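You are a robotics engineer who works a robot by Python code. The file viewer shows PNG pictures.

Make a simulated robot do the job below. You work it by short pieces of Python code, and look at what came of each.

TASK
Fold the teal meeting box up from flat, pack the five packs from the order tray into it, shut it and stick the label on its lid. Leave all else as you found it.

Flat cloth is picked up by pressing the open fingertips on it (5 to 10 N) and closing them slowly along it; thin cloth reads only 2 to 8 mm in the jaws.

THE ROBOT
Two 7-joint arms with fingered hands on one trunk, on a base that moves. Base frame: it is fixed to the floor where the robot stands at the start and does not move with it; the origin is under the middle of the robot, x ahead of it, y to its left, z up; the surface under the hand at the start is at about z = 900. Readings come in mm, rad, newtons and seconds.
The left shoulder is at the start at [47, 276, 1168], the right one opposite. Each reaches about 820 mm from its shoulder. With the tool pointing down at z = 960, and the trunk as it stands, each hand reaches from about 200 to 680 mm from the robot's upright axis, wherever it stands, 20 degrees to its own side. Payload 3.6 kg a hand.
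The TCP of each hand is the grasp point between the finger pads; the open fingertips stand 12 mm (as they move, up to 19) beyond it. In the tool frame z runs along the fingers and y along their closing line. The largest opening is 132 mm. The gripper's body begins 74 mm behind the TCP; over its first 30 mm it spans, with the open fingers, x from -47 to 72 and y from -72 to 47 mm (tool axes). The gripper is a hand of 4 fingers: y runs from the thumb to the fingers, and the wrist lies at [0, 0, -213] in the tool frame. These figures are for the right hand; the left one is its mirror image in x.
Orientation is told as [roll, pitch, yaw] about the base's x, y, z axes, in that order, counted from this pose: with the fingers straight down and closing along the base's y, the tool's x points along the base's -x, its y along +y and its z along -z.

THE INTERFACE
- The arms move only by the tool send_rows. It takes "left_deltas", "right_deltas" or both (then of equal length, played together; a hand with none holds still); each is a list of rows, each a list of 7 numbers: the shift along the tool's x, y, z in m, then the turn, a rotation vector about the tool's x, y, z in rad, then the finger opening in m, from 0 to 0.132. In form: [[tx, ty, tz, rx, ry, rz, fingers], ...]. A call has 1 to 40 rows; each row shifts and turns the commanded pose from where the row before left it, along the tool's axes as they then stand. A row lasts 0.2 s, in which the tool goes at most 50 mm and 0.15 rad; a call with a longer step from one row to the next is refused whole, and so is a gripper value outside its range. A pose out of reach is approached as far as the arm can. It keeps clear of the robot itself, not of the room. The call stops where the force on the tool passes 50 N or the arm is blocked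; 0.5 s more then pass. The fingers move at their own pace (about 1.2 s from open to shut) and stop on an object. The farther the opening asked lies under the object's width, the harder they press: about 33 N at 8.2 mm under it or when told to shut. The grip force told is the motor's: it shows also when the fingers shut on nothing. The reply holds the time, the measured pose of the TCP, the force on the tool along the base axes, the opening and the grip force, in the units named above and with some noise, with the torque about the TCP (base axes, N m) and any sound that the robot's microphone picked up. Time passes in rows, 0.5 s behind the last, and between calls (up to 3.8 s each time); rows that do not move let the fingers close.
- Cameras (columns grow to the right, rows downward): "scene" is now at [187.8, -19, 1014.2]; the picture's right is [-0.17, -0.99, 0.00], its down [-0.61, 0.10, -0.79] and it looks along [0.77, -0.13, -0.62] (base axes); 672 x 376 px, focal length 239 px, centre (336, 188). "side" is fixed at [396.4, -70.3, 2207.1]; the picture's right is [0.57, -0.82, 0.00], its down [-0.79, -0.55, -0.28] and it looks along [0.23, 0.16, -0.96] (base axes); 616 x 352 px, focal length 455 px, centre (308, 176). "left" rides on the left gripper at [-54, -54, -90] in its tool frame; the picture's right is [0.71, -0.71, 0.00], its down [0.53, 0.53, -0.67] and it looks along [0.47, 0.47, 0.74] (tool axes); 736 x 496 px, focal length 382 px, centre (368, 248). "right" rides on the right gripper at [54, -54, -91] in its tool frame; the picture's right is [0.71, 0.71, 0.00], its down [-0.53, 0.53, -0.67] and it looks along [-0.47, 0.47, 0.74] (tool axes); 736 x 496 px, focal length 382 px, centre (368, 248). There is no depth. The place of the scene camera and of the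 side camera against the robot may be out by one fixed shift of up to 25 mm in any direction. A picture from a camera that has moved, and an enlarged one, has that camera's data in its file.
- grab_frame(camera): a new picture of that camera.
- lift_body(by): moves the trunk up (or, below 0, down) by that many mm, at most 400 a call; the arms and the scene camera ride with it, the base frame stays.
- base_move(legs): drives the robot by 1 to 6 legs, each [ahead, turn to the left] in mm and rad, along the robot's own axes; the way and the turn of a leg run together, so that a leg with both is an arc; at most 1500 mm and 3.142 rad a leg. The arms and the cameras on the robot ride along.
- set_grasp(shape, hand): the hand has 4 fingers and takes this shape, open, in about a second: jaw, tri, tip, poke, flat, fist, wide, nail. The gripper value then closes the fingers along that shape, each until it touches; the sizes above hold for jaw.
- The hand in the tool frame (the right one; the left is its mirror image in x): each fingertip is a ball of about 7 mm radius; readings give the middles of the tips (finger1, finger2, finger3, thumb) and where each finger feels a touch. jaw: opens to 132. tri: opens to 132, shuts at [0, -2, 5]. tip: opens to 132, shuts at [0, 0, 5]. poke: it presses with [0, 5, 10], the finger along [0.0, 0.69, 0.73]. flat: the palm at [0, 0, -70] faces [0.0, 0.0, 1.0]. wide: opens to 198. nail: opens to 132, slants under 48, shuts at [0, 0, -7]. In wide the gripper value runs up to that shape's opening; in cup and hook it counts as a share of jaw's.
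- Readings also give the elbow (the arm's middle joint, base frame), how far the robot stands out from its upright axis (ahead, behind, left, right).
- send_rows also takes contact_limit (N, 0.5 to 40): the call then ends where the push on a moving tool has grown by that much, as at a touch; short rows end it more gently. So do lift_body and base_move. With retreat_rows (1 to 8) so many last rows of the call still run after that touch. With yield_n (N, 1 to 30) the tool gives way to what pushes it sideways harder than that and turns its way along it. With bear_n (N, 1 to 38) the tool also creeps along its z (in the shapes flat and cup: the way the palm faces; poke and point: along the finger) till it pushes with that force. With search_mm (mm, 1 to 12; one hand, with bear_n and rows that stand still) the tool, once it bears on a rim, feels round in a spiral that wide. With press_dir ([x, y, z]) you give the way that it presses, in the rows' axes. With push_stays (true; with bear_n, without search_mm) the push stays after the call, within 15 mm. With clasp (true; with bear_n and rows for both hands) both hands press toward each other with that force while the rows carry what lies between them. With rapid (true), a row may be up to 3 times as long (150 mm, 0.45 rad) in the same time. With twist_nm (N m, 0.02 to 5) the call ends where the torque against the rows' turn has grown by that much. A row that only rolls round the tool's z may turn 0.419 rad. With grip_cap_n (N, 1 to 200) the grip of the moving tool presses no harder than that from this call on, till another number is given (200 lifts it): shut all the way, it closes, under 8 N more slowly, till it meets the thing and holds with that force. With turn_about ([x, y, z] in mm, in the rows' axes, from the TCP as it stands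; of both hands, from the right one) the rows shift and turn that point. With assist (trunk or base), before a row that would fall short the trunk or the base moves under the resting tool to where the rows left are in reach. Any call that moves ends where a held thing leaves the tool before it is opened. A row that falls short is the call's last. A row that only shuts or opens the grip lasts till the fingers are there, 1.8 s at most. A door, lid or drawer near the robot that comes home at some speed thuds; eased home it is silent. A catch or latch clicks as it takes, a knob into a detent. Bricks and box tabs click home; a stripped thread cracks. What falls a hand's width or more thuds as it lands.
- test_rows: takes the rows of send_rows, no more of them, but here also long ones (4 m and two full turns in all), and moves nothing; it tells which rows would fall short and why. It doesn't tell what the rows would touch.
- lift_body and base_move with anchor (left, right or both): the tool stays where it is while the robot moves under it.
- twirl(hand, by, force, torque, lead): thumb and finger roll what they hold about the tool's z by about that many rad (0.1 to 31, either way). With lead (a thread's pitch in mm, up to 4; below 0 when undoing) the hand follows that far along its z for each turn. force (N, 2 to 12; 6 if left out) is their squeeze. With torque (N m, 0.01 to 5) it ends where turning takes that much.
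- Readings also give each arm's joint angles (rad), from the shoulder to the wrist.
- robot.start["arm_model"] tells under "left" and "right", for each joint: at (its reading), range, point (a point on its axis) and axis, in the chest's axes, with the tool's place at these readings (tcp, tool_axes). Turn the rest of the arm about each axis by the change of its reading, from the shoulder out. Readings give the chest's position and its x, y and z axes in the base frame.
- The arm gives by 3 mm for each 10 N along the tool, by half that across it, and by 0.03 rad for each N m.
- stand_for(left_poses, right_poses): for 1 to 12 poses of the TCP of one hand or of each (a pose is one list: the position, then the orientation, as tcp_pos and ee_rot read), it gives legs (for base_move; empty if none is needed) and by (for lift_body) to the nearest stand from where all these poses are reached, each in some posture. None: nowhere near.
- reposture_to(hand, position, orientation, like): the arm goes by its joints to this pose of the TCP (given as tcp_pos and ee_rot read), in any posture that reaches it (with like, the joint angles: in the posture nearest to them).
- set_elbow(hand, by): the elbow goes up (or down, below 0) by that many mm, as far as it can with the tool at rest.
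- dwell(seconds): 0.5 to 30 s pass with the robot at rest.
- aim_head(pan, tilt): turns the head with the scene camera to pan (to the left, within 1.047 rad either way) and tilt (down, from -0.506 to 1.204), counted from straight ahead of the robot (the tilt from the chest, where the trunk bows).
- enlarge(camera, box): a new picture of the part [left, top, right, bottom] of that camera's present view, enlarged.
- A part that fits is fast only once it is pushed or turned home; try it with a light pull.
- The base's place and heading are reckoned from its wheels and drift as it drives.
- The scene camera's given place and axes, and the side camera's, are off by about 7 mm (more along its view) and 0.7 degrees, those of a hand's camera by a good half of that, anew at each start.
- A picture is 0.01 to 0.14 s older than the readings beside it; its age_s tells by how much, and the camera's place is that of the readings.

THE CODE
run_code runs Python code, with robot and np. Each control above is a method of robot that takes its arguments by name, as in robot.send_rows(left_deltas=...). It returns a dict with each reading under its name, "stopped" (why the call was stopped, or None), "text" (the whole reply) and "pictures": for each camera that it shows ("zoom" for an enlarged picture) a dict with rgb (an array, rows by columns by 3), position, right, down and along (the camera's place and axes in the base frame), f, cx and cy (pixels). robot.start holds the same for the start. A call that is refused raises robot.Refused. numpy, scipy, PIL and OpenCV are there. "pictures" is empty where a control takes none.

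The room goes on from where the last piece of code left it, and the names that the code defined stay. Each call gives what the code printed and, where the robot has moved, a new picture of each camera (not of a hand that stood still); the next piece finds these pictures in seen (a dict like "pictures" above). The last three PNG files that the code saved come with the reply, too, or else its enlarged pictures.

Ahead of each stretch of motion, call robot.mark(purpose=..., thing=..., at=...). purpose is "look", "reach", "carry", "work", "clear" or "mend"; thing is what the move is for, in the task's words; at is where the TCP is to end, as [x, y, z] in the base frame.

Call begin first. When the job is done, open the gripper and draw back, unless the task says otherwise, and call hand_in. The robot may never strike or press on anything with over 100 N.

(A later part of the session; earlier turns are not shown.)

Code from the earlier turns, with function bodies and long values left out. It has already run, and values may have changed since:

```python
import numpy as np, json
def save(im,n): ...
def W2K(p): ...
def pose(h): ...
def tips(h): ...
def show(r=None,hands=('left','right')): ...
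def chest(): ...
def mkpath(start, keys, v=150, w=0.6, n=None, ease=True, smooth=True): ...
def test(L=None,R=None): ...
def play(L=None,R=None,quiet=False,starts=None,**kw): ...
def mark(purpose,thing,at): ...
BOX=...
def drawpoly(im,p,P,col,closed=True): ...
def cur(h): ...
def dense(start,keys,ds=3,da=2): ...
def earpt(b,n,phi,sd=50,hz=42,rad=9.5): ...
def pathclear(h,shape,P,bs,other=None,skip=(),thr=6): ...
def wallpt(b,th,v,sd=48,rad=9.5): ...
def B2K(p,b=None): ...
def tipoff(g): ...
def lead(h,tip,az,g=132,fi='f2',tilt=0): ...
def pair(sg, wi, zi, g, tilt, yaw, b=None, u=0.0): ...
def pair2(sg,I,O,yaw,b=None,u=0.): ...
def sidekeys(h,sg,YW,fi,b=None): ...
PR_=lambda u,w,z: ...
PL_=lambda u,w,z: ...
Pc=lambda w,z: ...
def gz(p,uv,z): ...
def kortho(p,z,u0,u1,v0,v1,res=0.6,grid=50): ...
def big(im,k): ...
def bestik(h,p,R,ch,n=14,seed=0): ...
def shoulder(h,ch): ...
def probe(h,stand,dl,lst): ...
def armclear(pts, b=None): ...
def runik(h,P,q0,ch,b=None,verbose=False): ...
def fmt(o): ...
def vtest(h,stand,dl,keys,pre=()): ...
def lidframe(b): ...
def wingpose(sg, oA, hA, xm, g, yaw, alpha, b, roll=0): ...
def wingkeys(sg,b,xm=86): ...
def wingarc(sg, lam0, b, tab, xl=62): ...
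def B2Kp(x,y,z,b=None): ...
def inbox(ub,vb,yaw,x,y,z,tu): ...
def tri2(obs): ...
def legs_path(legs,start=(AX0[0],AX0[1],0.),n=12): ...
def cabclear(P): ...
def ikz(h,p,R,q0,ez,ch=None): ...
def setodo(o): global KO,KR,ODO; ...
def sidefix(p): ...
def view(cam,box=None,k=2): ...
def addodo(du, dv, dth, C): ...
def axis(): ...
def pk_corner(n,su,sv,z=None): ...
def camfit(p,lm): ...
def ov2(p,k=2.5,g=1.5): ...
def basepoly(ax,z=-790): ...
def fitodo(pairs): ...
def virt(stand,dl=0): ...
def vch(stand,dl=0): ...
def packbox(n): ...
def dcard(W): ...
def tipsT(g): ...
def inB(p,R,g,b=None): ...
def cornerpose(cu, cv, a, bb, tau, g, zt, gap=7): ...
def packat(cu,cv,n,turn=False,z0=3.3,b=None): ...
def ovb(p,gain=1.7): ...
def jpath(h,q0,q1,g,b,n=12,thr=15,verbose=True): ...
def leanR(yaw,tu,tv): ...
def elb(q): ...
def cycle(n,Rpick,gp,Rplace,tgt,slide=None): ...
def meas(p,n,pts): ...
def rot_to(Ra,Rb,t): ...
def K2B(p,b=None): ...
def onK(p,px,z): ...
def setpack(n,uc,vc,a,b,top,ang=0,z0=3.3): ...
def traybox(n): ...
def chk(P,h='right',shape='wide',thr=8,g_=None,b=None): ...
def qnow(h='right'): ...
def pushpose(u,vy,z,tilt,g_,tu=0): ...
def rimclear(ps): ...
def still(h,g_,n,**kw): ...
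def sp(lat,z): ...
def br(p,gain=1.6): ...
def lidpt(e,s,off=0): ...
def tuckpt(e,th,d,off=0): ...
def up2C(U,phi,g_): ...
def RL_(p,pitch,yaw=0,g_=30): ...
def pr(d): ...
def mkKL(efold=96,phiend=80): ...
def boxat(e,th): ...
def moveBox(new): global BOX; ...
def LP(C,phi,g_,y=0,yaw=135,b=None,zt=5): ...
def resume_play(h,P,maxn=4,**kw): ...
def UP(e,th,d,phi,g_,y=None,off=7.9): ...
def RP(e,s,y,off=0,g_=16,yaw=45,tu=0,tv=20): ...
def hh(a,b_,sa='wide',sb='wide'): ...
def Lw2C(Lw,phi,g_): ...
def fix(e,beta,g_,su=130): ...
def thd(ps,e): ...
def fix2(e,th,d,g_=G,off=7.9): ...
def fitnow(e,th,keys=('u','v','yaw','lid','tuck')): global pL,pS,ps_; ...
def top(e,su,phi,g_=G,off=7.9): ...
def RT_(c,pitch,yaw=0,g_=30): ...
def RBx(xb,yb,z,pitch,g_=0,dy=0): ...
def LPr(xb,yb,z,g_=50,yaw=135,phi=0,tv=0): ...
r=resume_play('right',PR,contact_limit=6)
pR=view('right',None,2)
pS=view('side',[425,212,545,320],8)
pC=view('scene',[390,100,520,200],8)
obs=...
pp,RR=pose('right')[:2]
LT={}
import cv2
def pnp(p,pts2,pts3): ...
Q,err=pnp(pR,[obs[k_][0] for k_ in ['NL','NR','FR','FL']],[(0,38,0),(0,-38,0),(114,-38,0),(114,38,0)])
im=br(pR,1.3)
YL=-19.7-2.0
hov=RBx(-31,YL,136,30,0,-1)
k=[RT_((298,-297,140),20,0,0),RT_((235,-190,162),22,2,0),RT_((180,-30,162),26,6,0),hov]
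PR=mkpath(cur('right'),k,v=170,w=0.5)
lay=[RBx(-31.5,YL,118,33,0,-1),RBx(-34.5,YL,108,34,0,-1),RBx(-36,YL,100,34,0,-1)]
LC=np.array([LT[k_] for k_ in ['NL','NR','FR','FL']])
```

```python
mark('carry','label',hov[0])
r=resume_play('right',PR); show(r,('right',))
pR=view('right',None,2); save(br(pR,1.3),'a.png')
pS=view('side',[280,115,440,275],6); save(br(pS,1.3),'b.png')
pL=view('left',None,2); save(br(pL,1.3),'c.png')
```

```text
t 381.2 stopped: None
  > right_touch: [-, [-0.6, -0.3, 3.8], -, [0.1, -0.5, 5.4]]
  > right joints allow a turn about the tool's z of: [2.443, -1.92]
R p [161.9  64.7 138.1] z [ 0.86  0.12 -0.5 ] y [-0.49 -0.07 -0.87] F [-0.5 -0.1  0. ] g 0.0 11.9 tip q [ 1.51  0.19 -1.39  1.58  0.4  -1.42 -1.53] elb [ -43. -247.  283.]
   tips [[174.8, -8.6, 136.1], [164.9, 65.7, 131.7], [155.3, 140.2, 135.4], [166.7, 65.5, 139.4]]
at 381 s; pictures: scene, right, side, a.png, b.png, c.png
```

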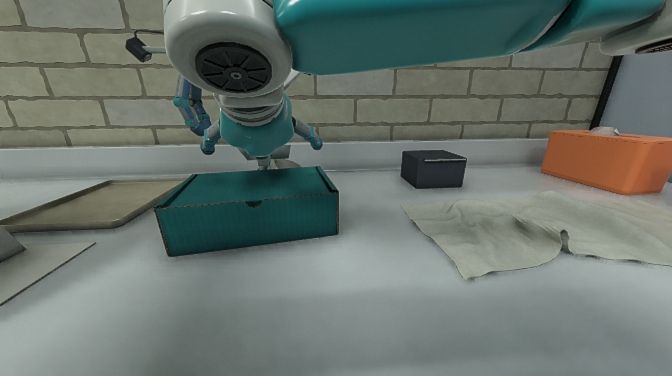

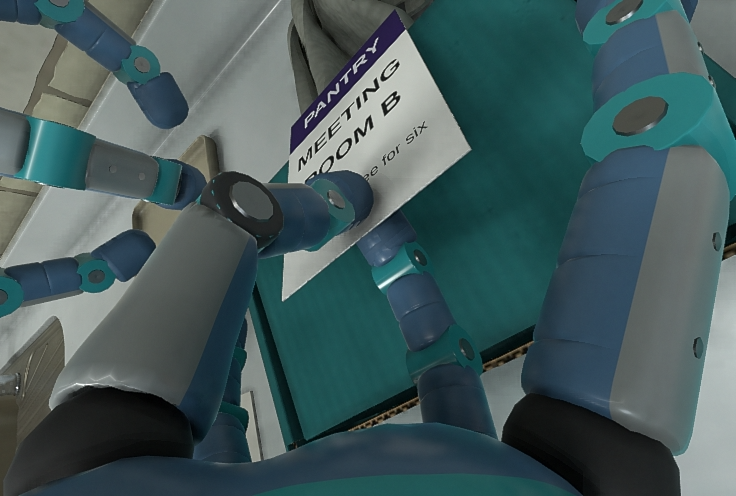

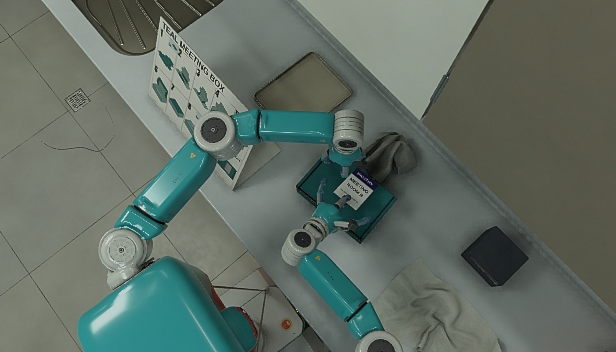

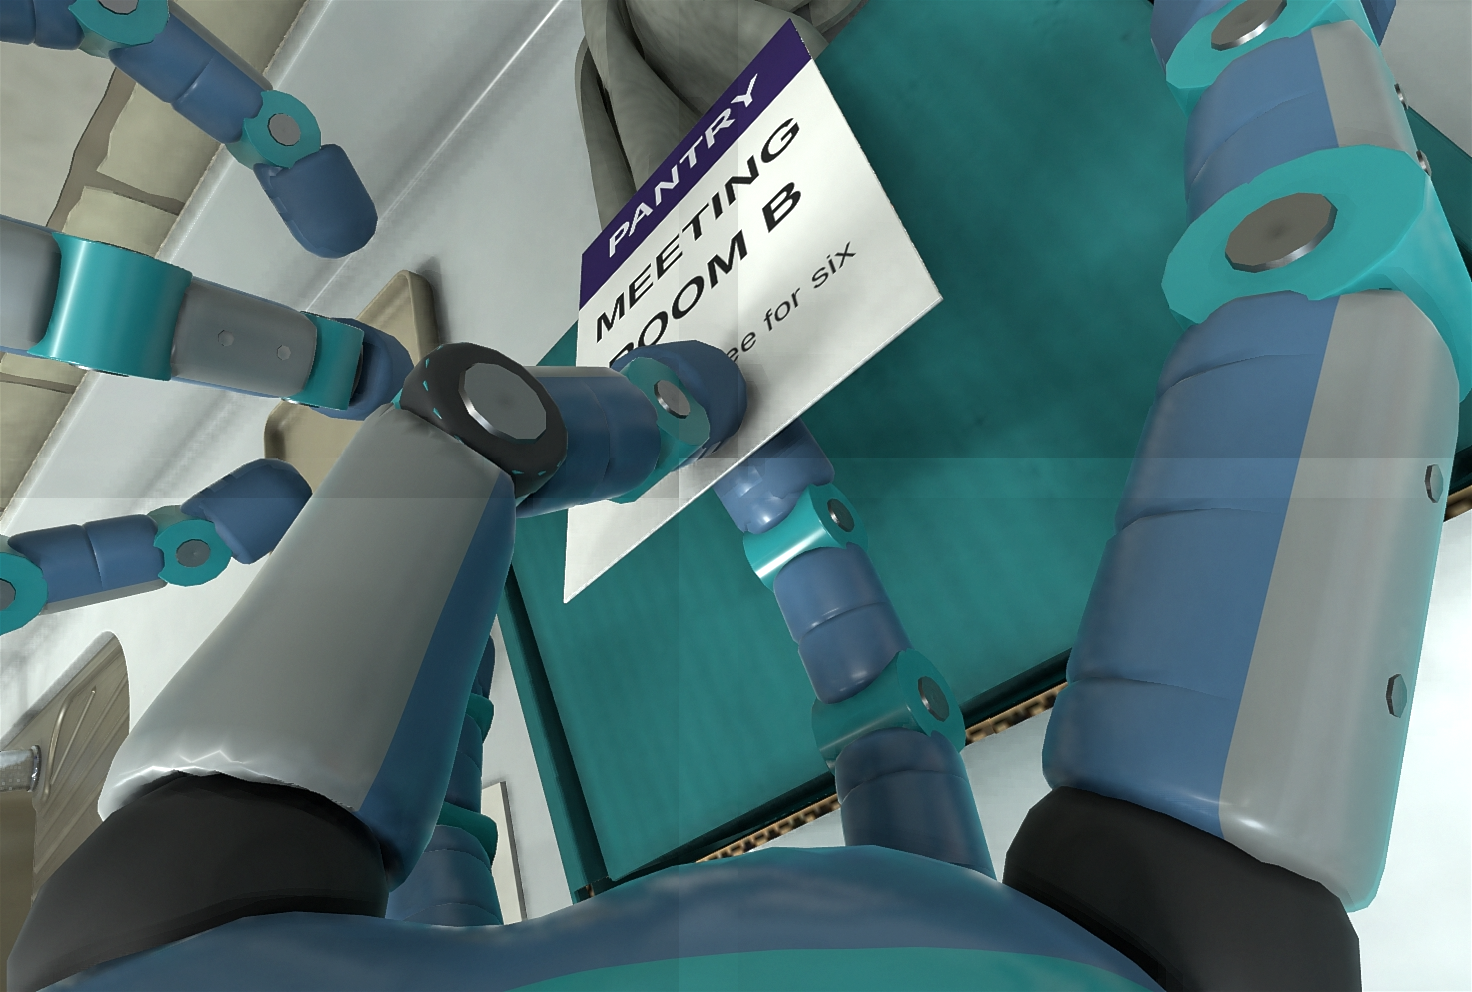

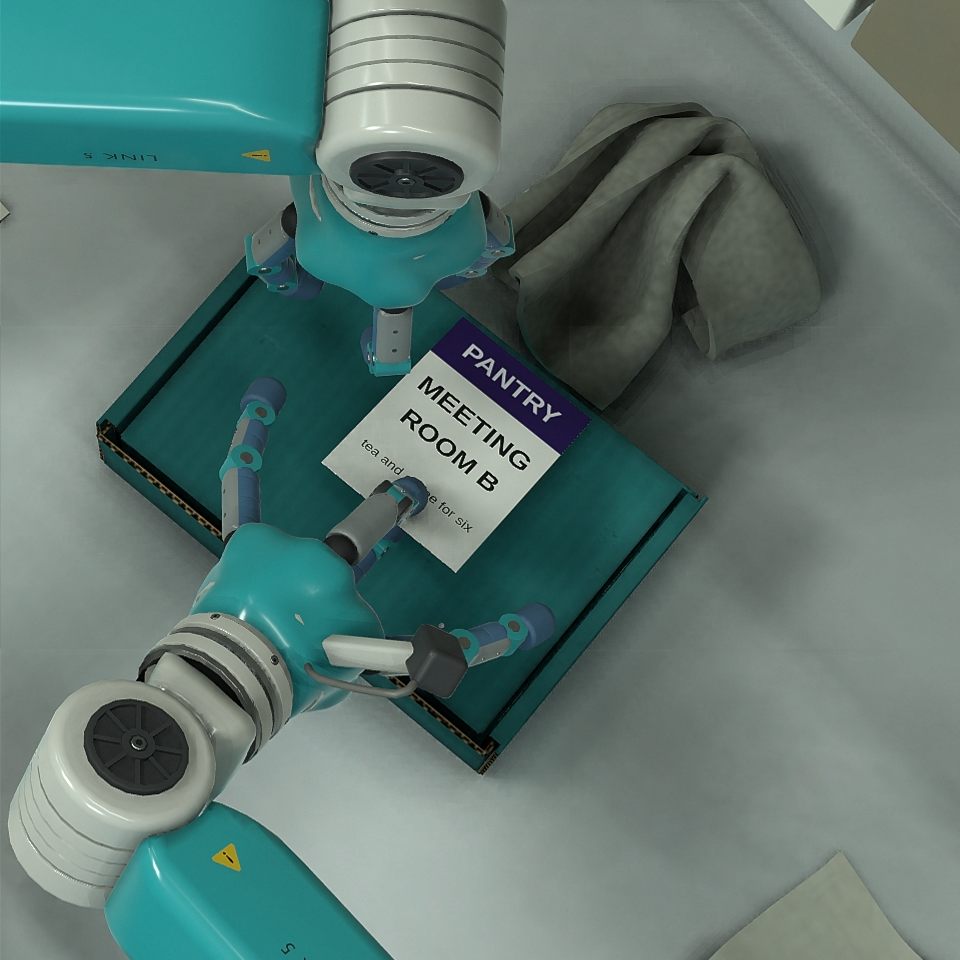

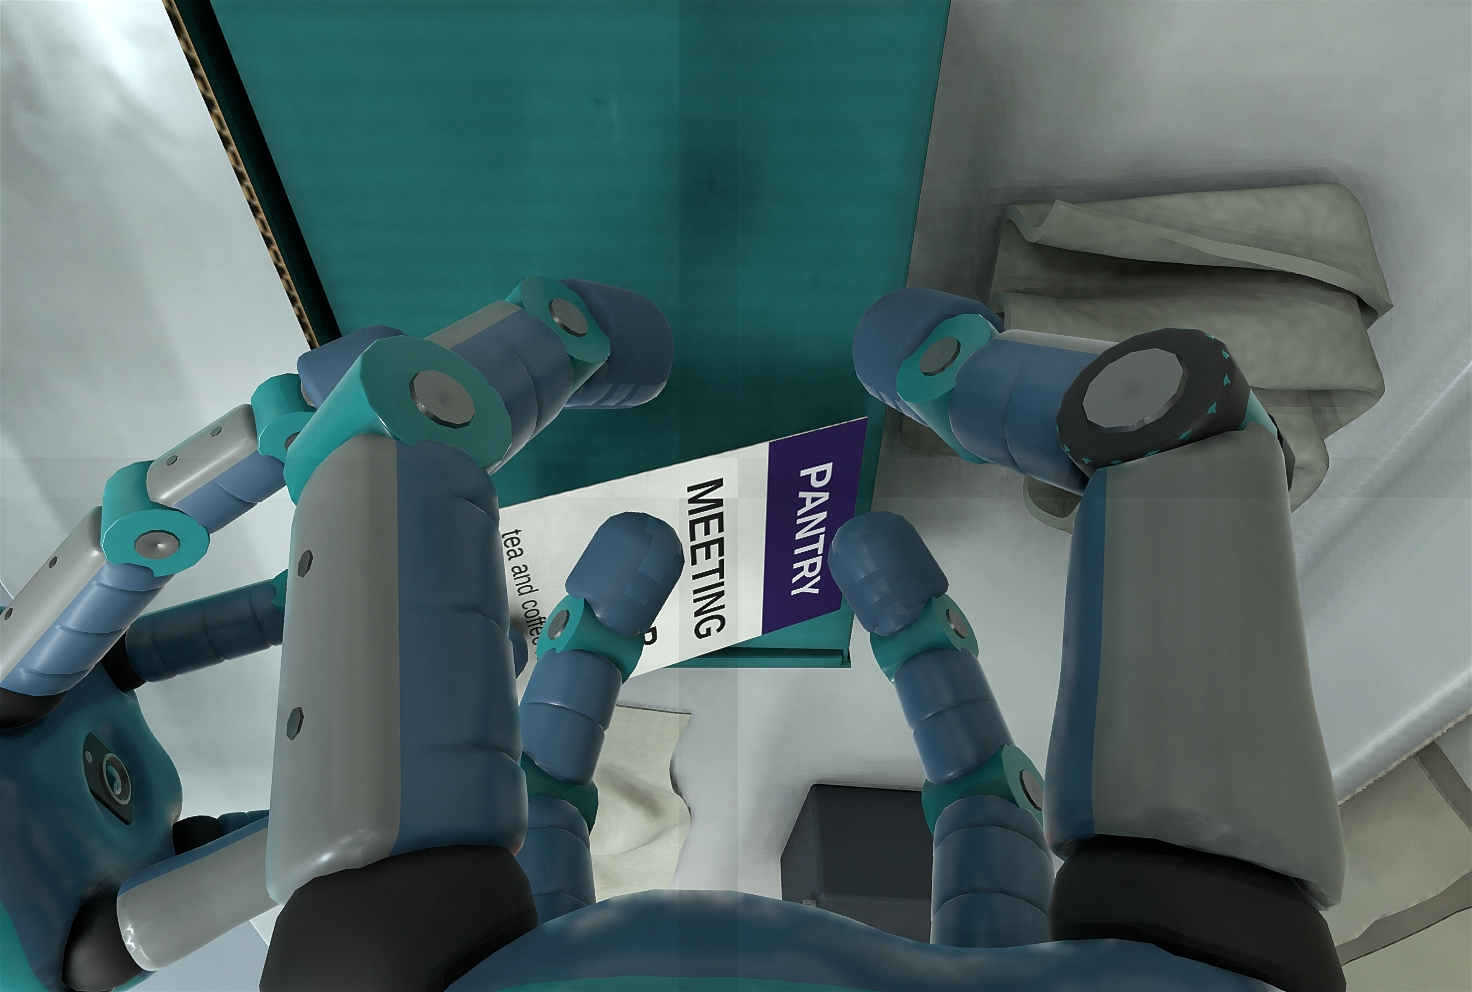

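```python
obs={'NL':[(pR,(565,602)),(pS,(322,462))],'NR':[(pR,(943,299)),(pS,(455,573))],'FR':[(pR,(793,17)),(pS,(593,420))],'FL':[(pR,(584,247)),(pS,(463,316)),(pL,(868,417))],'PL':[(pR,(580,308)),(pS,(431,350)),(pL,(770,441))],'PR':[(pR,(812,58)),(pS,(562,456)),(pL,(762,635))]}
for k_,o_ in obs.items():
    X,e_=tri2(o_); print(k_,K2B(X).round(1),e_)
for nm,uv in [('BL',(309,184)),('BR',(708,498)),('FR',(498,757)),('FL',(98,424)),('lidBL',(321,201)),('lidBR',(684,489))]:
    print(nm,K2B(onK(pS,uv,78)).round(1))
print(K2B(onK(pL,(850,667),78)),K2B(onK(pL,(950,0),77)),K2B(onK(pL,(163,0),77)),K2B(onK(pL,(306,345),77)))
print(K2B(pose('right')[0]))
```

```text
NL [-42.   19.2 143.6] [0.4, 0.4]
NR [-43.6 -56.2 145.3] [0.5, 0.5]
FR [ 64.  -56.6  99.1] [1.6, 1.6]
FL [ 63.6  18.5 101.7] [0.4, 0.6, 0.3]
PL [ 38.6  18.9 111.4] [1.1, 0.9, 0.3]
PR [ 37.9 -56.5 110.6] [1.8, 1.8, 0.0]
BL [ 76.1 118.3  78. ]
BR [  75.2 -120.6   78. ]
FR [ -81.6 -120.2   78. ]
FL [-79.4 118.4  78. ]
lidBL [ 73.1 108.5  78. ]
lidBR [  71.5 -109.5   78. ]
[  73.63 -119.46   78.  ] [ 73.75 101.67  77.  ] [-81.79 103.31  77.  ] [-83.97  25.17  77.  ]
[-36.37 -20.19 138.1 ]
at 381 s; pictures: none, as the robot has not moved
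```

```python
YL=-23.5
lay=[RBx(-37,YL,124,32,0,-1),RBx(-38.2,YL,115,33,0,-1),RBx(-40.5,YL,107,34,0,-1),RBx(-42,YL,100,34,0,-1)]
PR=mkpath(cur('right'),lay,n=9)
kL=[LPr(34,5,148,32),LPr(32,-18,125,26),LPr(31,-20.5,106,26)]
PL=mkpath(cur('left'),kL,n=9)
for a_,b_ in zip(PL,PR): print(K2B(a_[0]).round(0),K2B(b_[0]).round(0),hh(a_,b_,'wide','tip'))
print(pr(runik('left',PL,qnow('left'),chest(),BOX)[1]))
chk(PR,'right','tip',9)
mark('carry','label',lay[-1][0])
r=play(PL,PR)
pR=view('right',None,2); save(br(pR,1.3),'a.png')
pS=view('side',[280,115,440,275],6); save(br(pS,1.3),'b.png')
pL=view('left',None,2); save(br(pL,1.3),'c.png')
```

```text
[ 36.  46. 164.] [-38. -21. 136.] (43, 'f2m', 'thm')
[ 36.  33. 162.] [-40. -23. 132.] (40, 'f2d', 'thd')
[ 35.  20. 159.] [-41. -23. 128.] (37, 'f2d', 'thd')
[ 34.   9. 155.] [-42. -23. 123.] (35, 'f2d', 'thd')
[ 33.  -1. 149.] [-42. -23. 119.] (34, 'f2d', 'thd')
[ 33. -12. 140.] [-43. -23. 114.] (34, 'f2d', 'thd')
[ 32. -18. 130.] [-45. -23. 110.] (36, 'f2d', 'thd')
[ 31. -20. 118.] [-46. -23. 105.] (36, 'f2d', 'thd')
[ 31. -20. 111.] [-46. -23. 103.] (35, 'f2m', 'thd')
{'err': 0.0, 'ea': 0.0, 'marg': 0.35, 'j': 6.0, 'at': [223.0, 141.0, 164.0], 'card': 46.0, 'lid': 196.0, 'ez': 323.0}
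8 [153.  60. 103.] [('f2m', 'front', 8.2), ('f2d', 'lid', 8.6)]
t 383.4 stopped: None
  > right_touch: [-, [0.0, 1.1, 4.2], -, [0.1, 0.1, 4.9]]
  > left joints allow a turn about the tool's z of: [4.712, -1.222]
  > right joints allow a turn about the tool's z of: [2.443, -1.92]
L p [228.5  75.9 111.3] z [-0. -0. -1.] y [-0.58 -0.81  0.  ] F [ 0.7  0.7 -1.2] g 25.6 0.1 wide q [ 1.56  0.44 -1.28  0.85 -1.54  1.57  1.74] elb [  6. 263. 325.]
   tips [[213.1, 87.6, 106.7], [217.0, 60.6, 106.6], [244.2, 65.3, 106.5], [240.3, 91.2, 106.0]]
R p [152.5  61.1 103.1] z [ 0.82  0.11 -0.56] y [-0.55 -0.08 -0.83] F [-0.3 -0.2  0.6] g 0.0 12.2 tip q [ 1.46  0.18 -1.41  1.58  0.42 -1.41 -1.53] elb [ -45. -249.  266.]
   tips [[165.3, -12.3, 100.9], [154.1, 61.5, 96.2], [145.6, 136.5, 100.1], [157.4, 61.9, 104.1]]
at 383 s; pictures: scene, right, left, side, a.png, b.png, c.png
```

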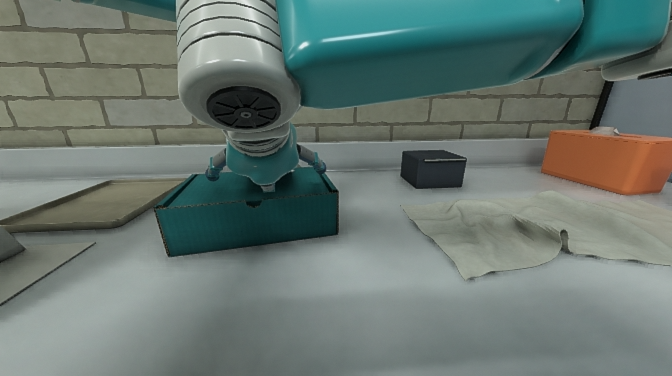

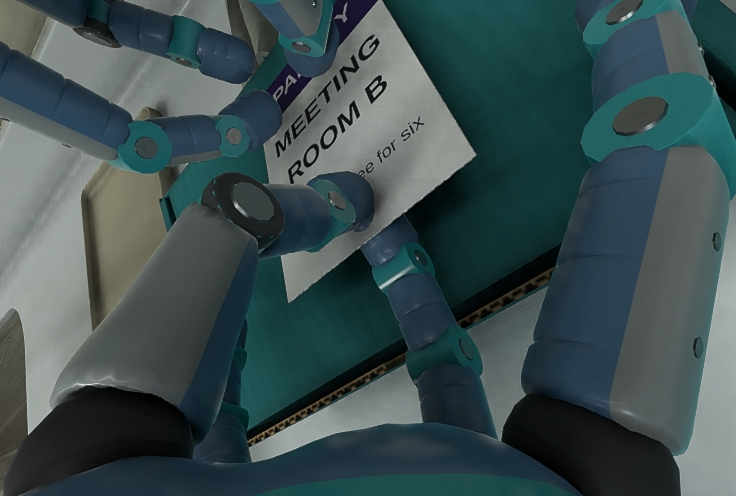

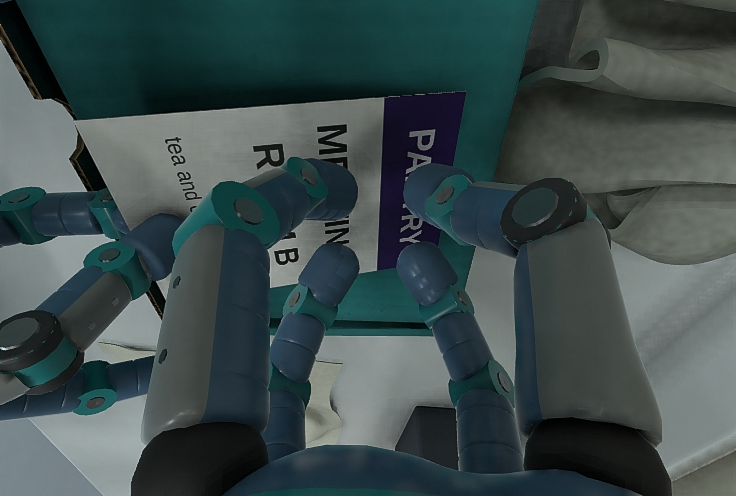

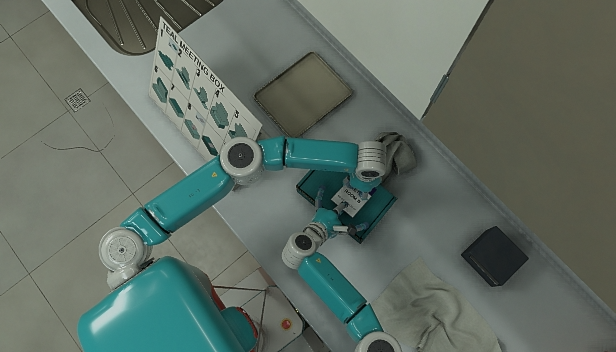

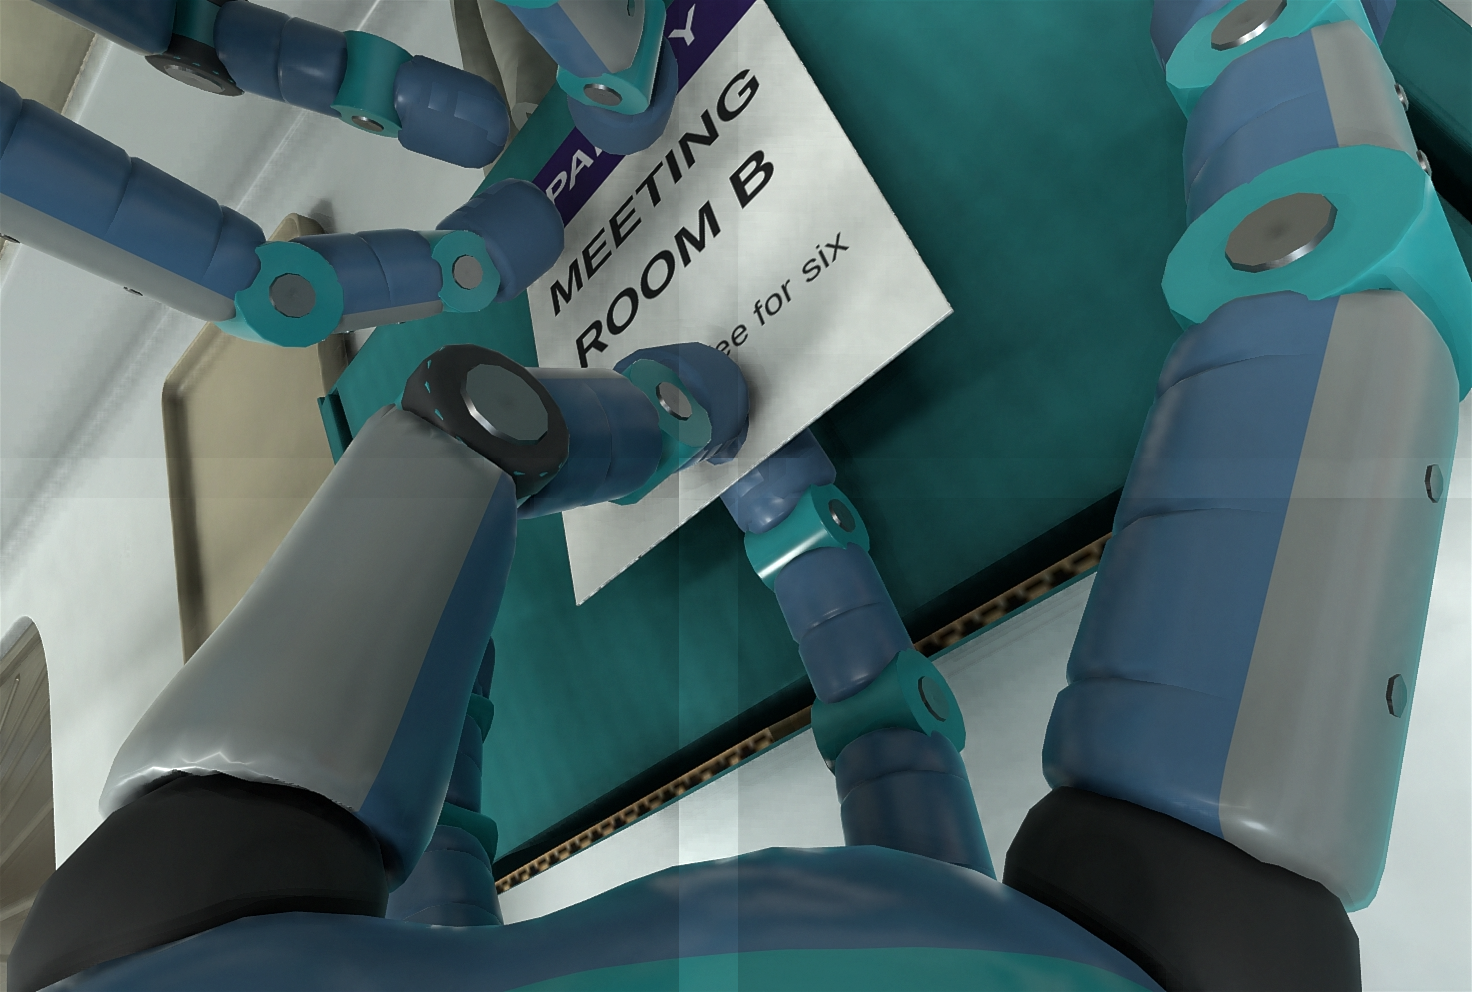

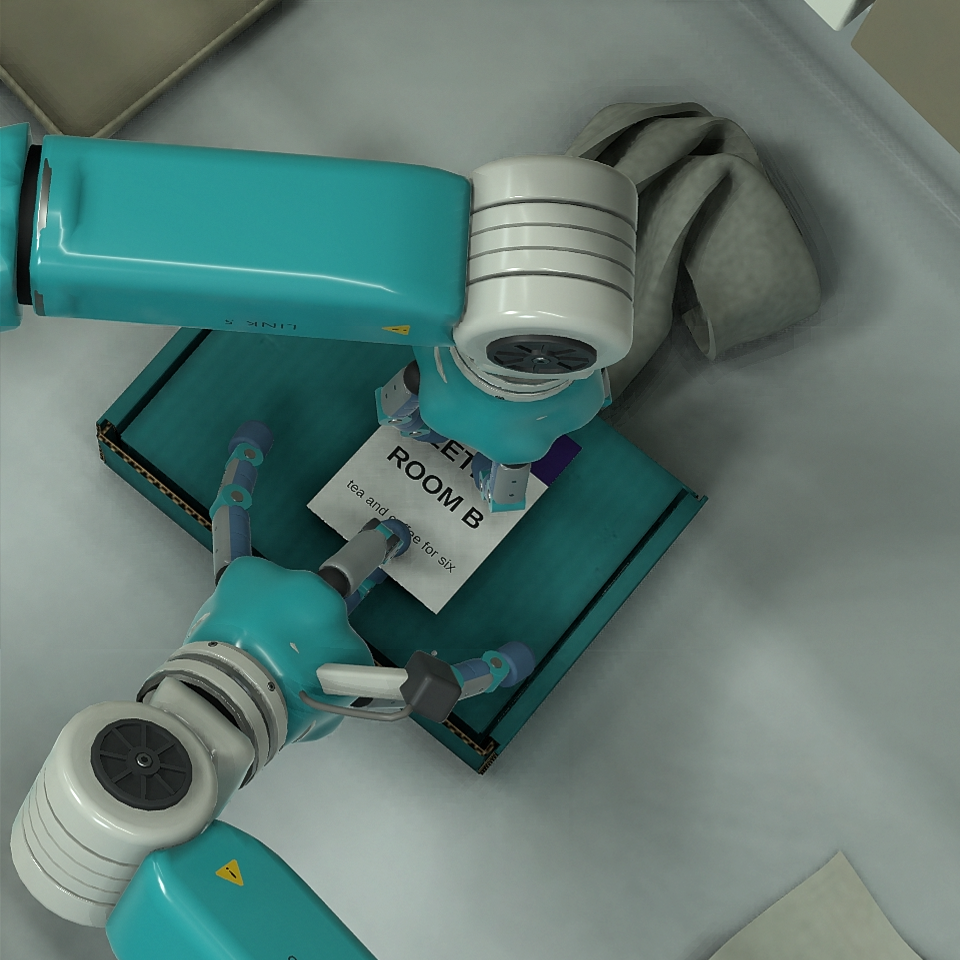

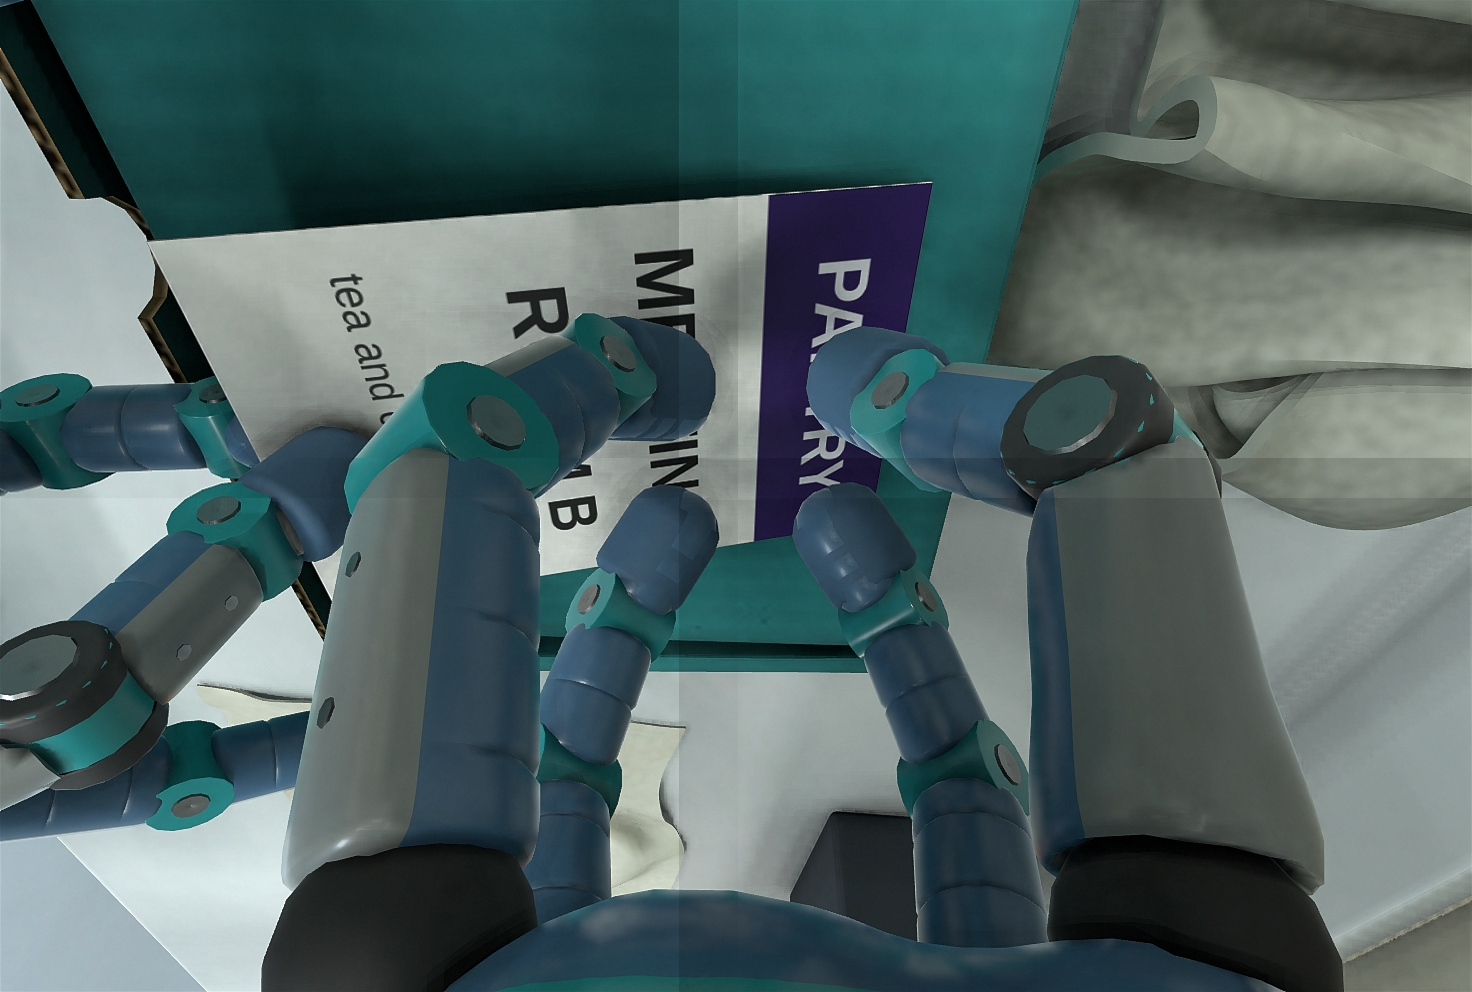

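```python
print('FL',K2B(onK(pL,(932,183),77)).round(1),'FR',K2B(onK(pS,(581,446),77)).round(1))
print('back edge',K2B(onK(pL,(1040,165),77)).round(1))
for k_,o_ in {'NL':[(pR,(577,605)),(pS,(307,505)),(pL,(148,241))],'NR':[(pR,(953,311)),(pS,(437,613))]}.items():
    X,e_=tri2(o_); print(k_,K2B(X).round(1),e_)
print([K2B(t).round(0) for t in tips('left')])
```

```text
FL [59.  12.5 77. ] FR [ 57.5 -60.4  77. ]
back edge [75.4 15.3 77. ]
NL [-51.9  16.4 104.5] [2.4, 0.6, 2.7]
NR [-54.4 -59.  107.3] [0.8, 0.8]
[array([ 18.,  -6., 107.]), array([ 17., -33., 107.]), array([ 45., -33., 106.]), array([ 45.,  -6., 106.])]
at 383 s; pictures: none, as the robot has not moved
```

```python
k=[LPr(35,-22.5,92,26),LPr(35,-22.5,81,26)]
PL=mkpath(cur('left'),k,v=24,w=0.3)
mark('work','label',k[-1][0])
r=play(PL,None,contact_limit=5)
pR=view('right',None,2); save(br(pR,1.3),'a.png')
pL=view('left',None,2); save(br(pL,1.3),'c.png')
```

```text
t 385.1 stopped: stopped in row 6 (left hand): the force on the tool changed by as much as was asked; the commanded pose now lies on the row's line, as far along as the tool got
  > left_touch: [[-17.6, 4.1, 13.0], [-4.4, 18.1, 13.6], -, -]
  > right_touch: [-, [0.2, 0.7, 4.1], -, [-0.2, 0.2, 5.6]]
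  > left joints allow a turn about the tool's z of: [4.712, -1.222]
  > stopped in row 6 (left hand): the force on the tool changed by as much as was asked; the commanded pose now lies on the row's line, as far along as the tool got
L p [233.1  73.5  98. ] z [ 0.    0.01 -1.  ] y [-0.59 -0.81 -0.01] F [1.  0.4 0.8] g 25.8 0.0 wide q [ 1.55  0.41 -1.3   0.81 -1.56  1.55  1.72] elb [  6. 257. 319.]
   tips [[217.4, 84.6, 92.7], [221.5, 58.3, 93.1], [248.8, 62.7, 93.2], [245.1, 88.7, 92.9]]
at 385 s; pictures: scene, left, side, a.png, c.png
```

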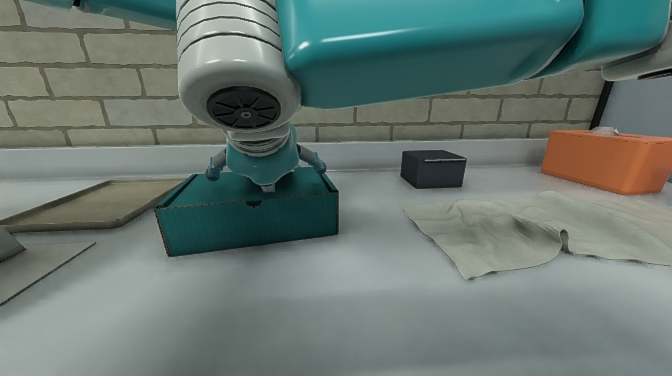

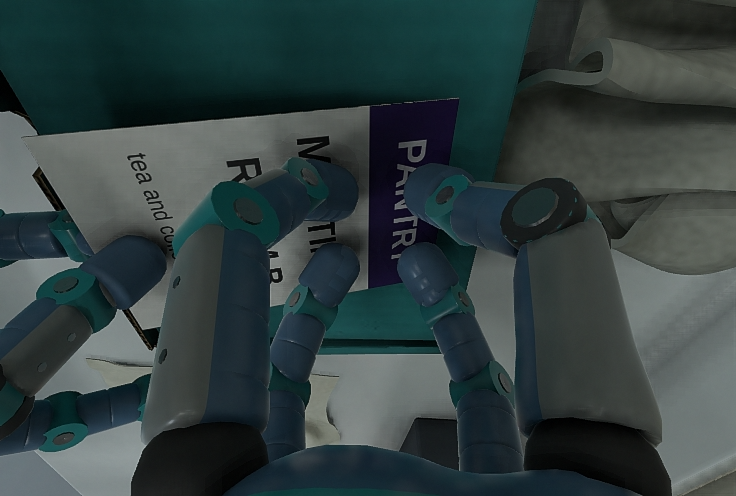

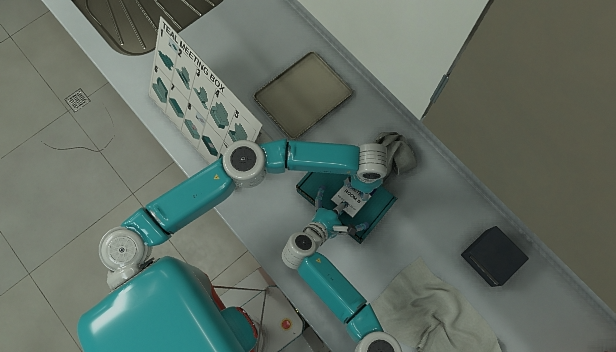

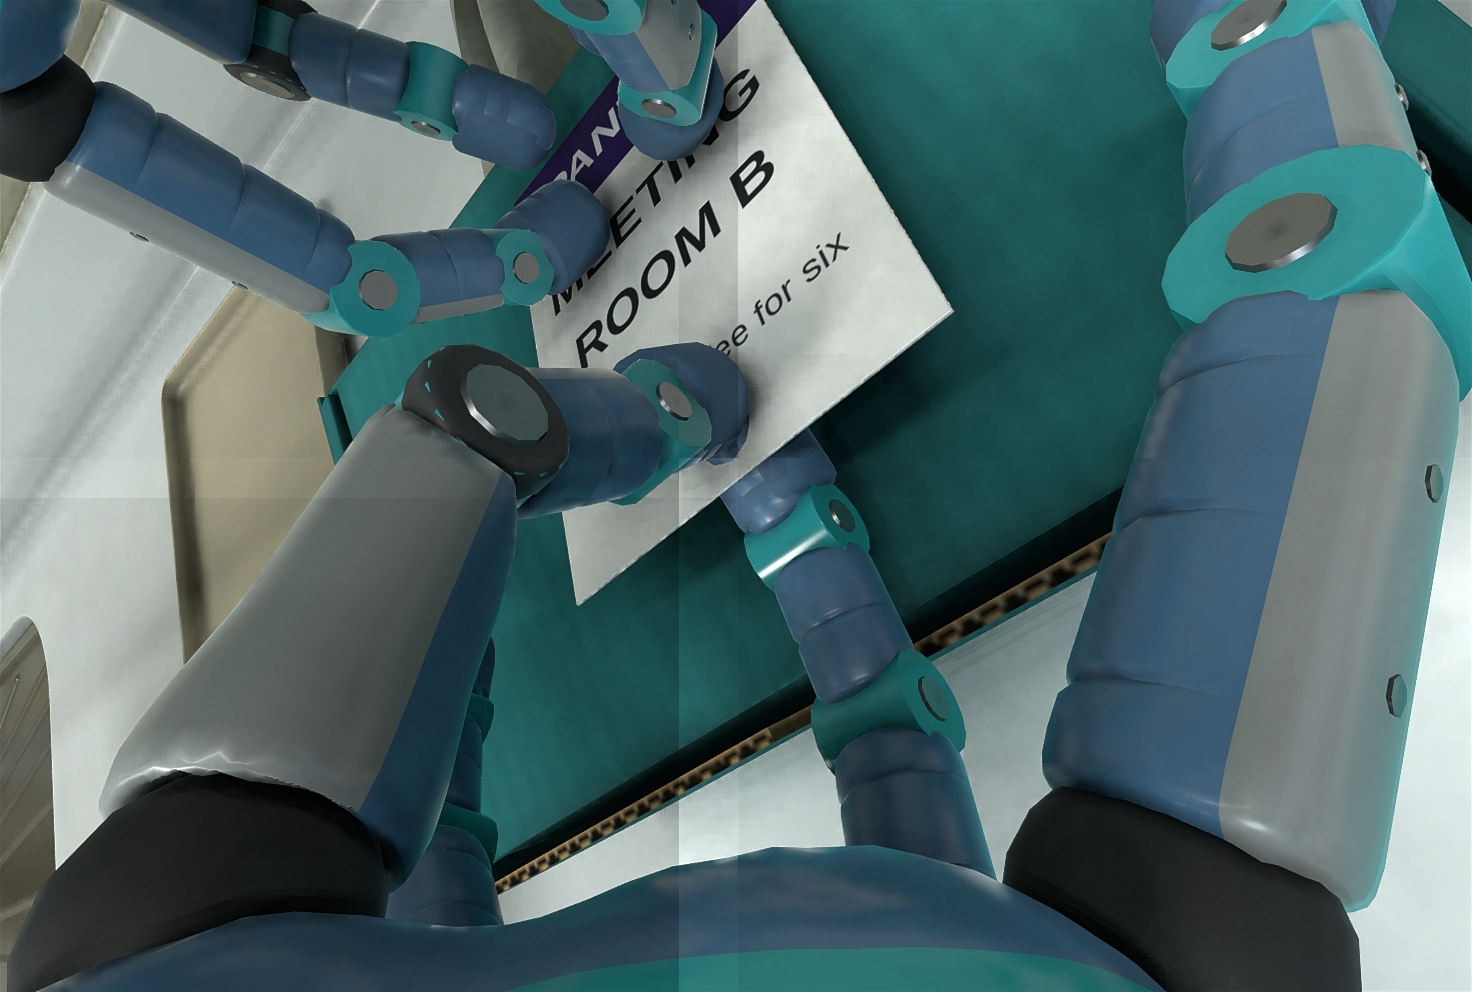

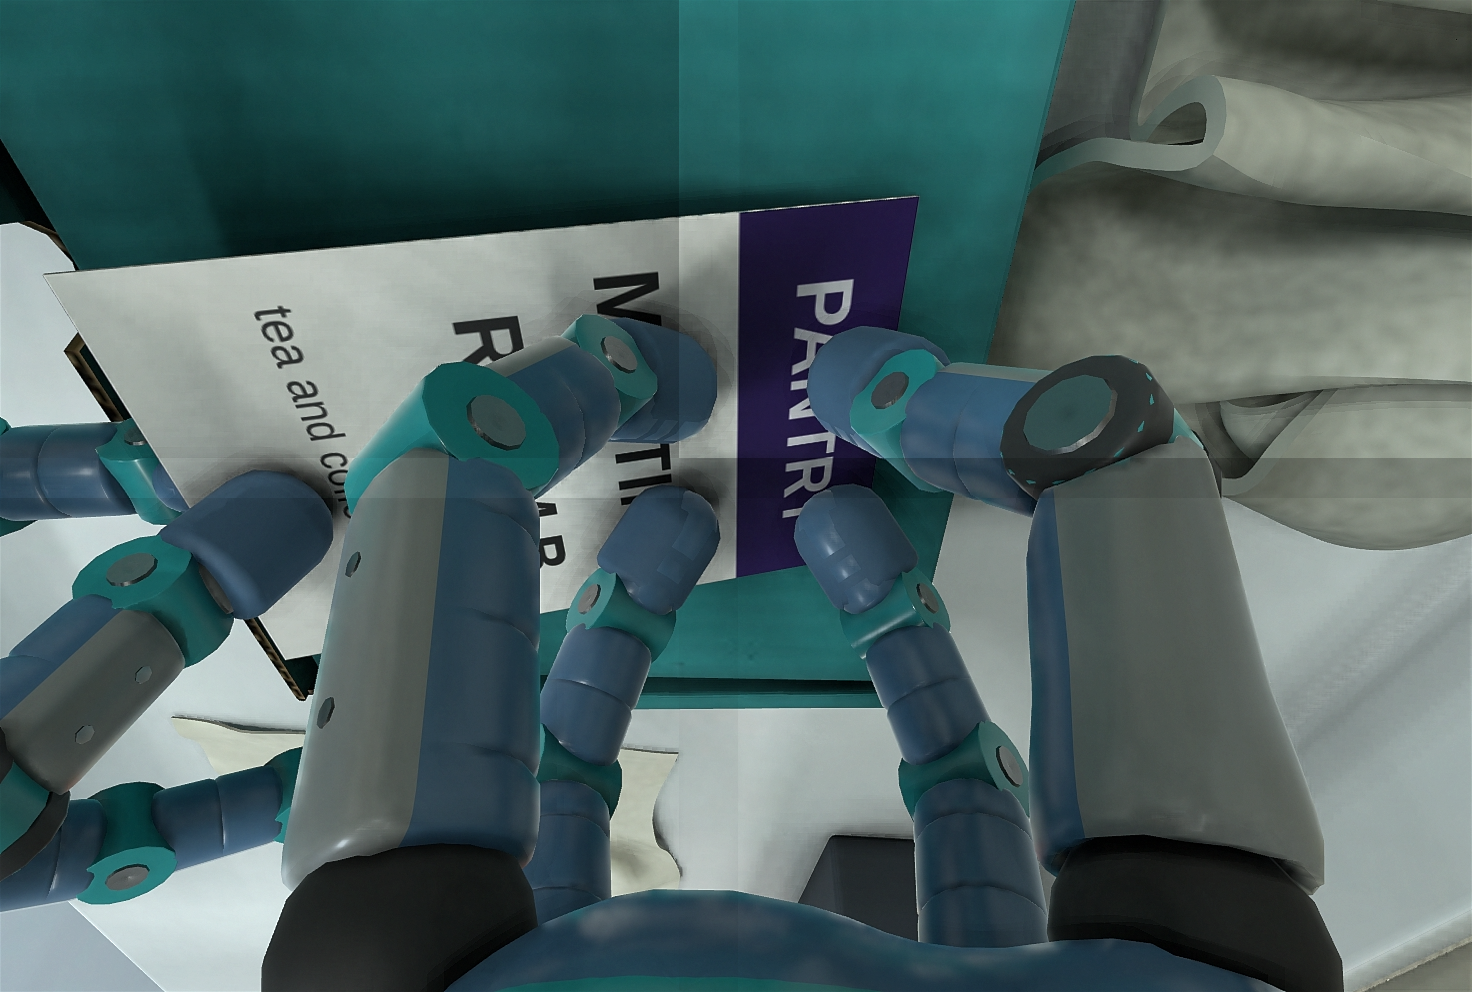

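```python
mark('work','label',LPr(35,-22.5,84,26)[0])
r=still('left',26,3,bear_n=2,push_stays=True); show(r,('left',))
k=[RBx(-42,YL,100.5,34,7,-1),RBx(-52,YL,101.5,34,7,-1),RBx(-62,YL,102.5,34,7,-1),RBx(-72,YL,104.5,34,7,-1)]
PR=[k[0],k[0]]+mkpath(k[0],k[1:],n=6)
chk(PR,'right','tip',6)
mark('clear','label',k[-1][0])
r=play(None,PR,grip_cap_n=200); show(r,('left',))
pR=view('right',None,2); save(br(pR,1.3),'a.png')
pS=view('side',[280,115,440,275],6); save(br(pS,1.3),'b.png')
pL=view('left',None,2); save(br(pL,1.3),'c.png')
```

```text
t 385.9 stopped: None
  > left_touch: [[-18.1, 4.0, 13.5], [-4.3, 17.6, 13.2], -, -]
  > right_touch: [-, [-0.3, 0.3, 4.2], -, [-0.4, 0.0, 4.7]]
  > left joints allow a turn about the tool's z of: [4.712, -1.222]
L p [233.1  73.5  98.4] z [ 0.01  0.   -1.  ] y [-0.59 -0.81 -0.  ] F [1.  0.6 1.9] g 25.2 0.1 wide q [ 1.55  0.41 -1.3   0.81 -1.56  1.55  1.72] elb [  6. 257. 319.]
   tips [[217.4, 84.6, 93.0], [221.5, 58.3, 93.5], [248.8, 62.8, 93.7], [245.1, 88.7, 93.3]]
t 388.0 stopped: None
  > right joints allow a turn about the tool's z of: [2.443, -1.92]
R p [123.3  55.4 106.9] z [ 0.82  0.11 -0.56] y [-0.55 -0.08 -0.83] F [ 0.2  0.3 -0.2] g 6.0 0.1 tip q [ 1.45  0.2  -1.42  1.7   0.42 -1.5  -1.48] elb [ -45. -254.  267.]
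   tips [[129.6, -38.2, 111.9], [121.4, 55.4, 95.2], [103.2, 147.4, 111.5], [132.9, 57.3, 112.5]]
t 388.0 stopped: None
  > right joints allow a turn about the tool's z of: [2.443, -1.92]
L p [233.1  73.7  95.5] z [ 0.01  0.   -1.  ] y [-0.59 -0.81 -0.01] F [ 0.6  0.4 -0.4] g 25.6 0.1 wide q [ 1.55  0.41 -1.3   0.81 -1.56  1.55  1.72] elb [  5. 252. 315.]
   tips [[217.2, 85.0, 91.6], [221.5, 58.5, 90.6], [248.8, 63.0, 90.8], [245.2, 88.9, 90.4]]
at 388 s; pictures: scene, right, side, a.png, b.png, c.png
```

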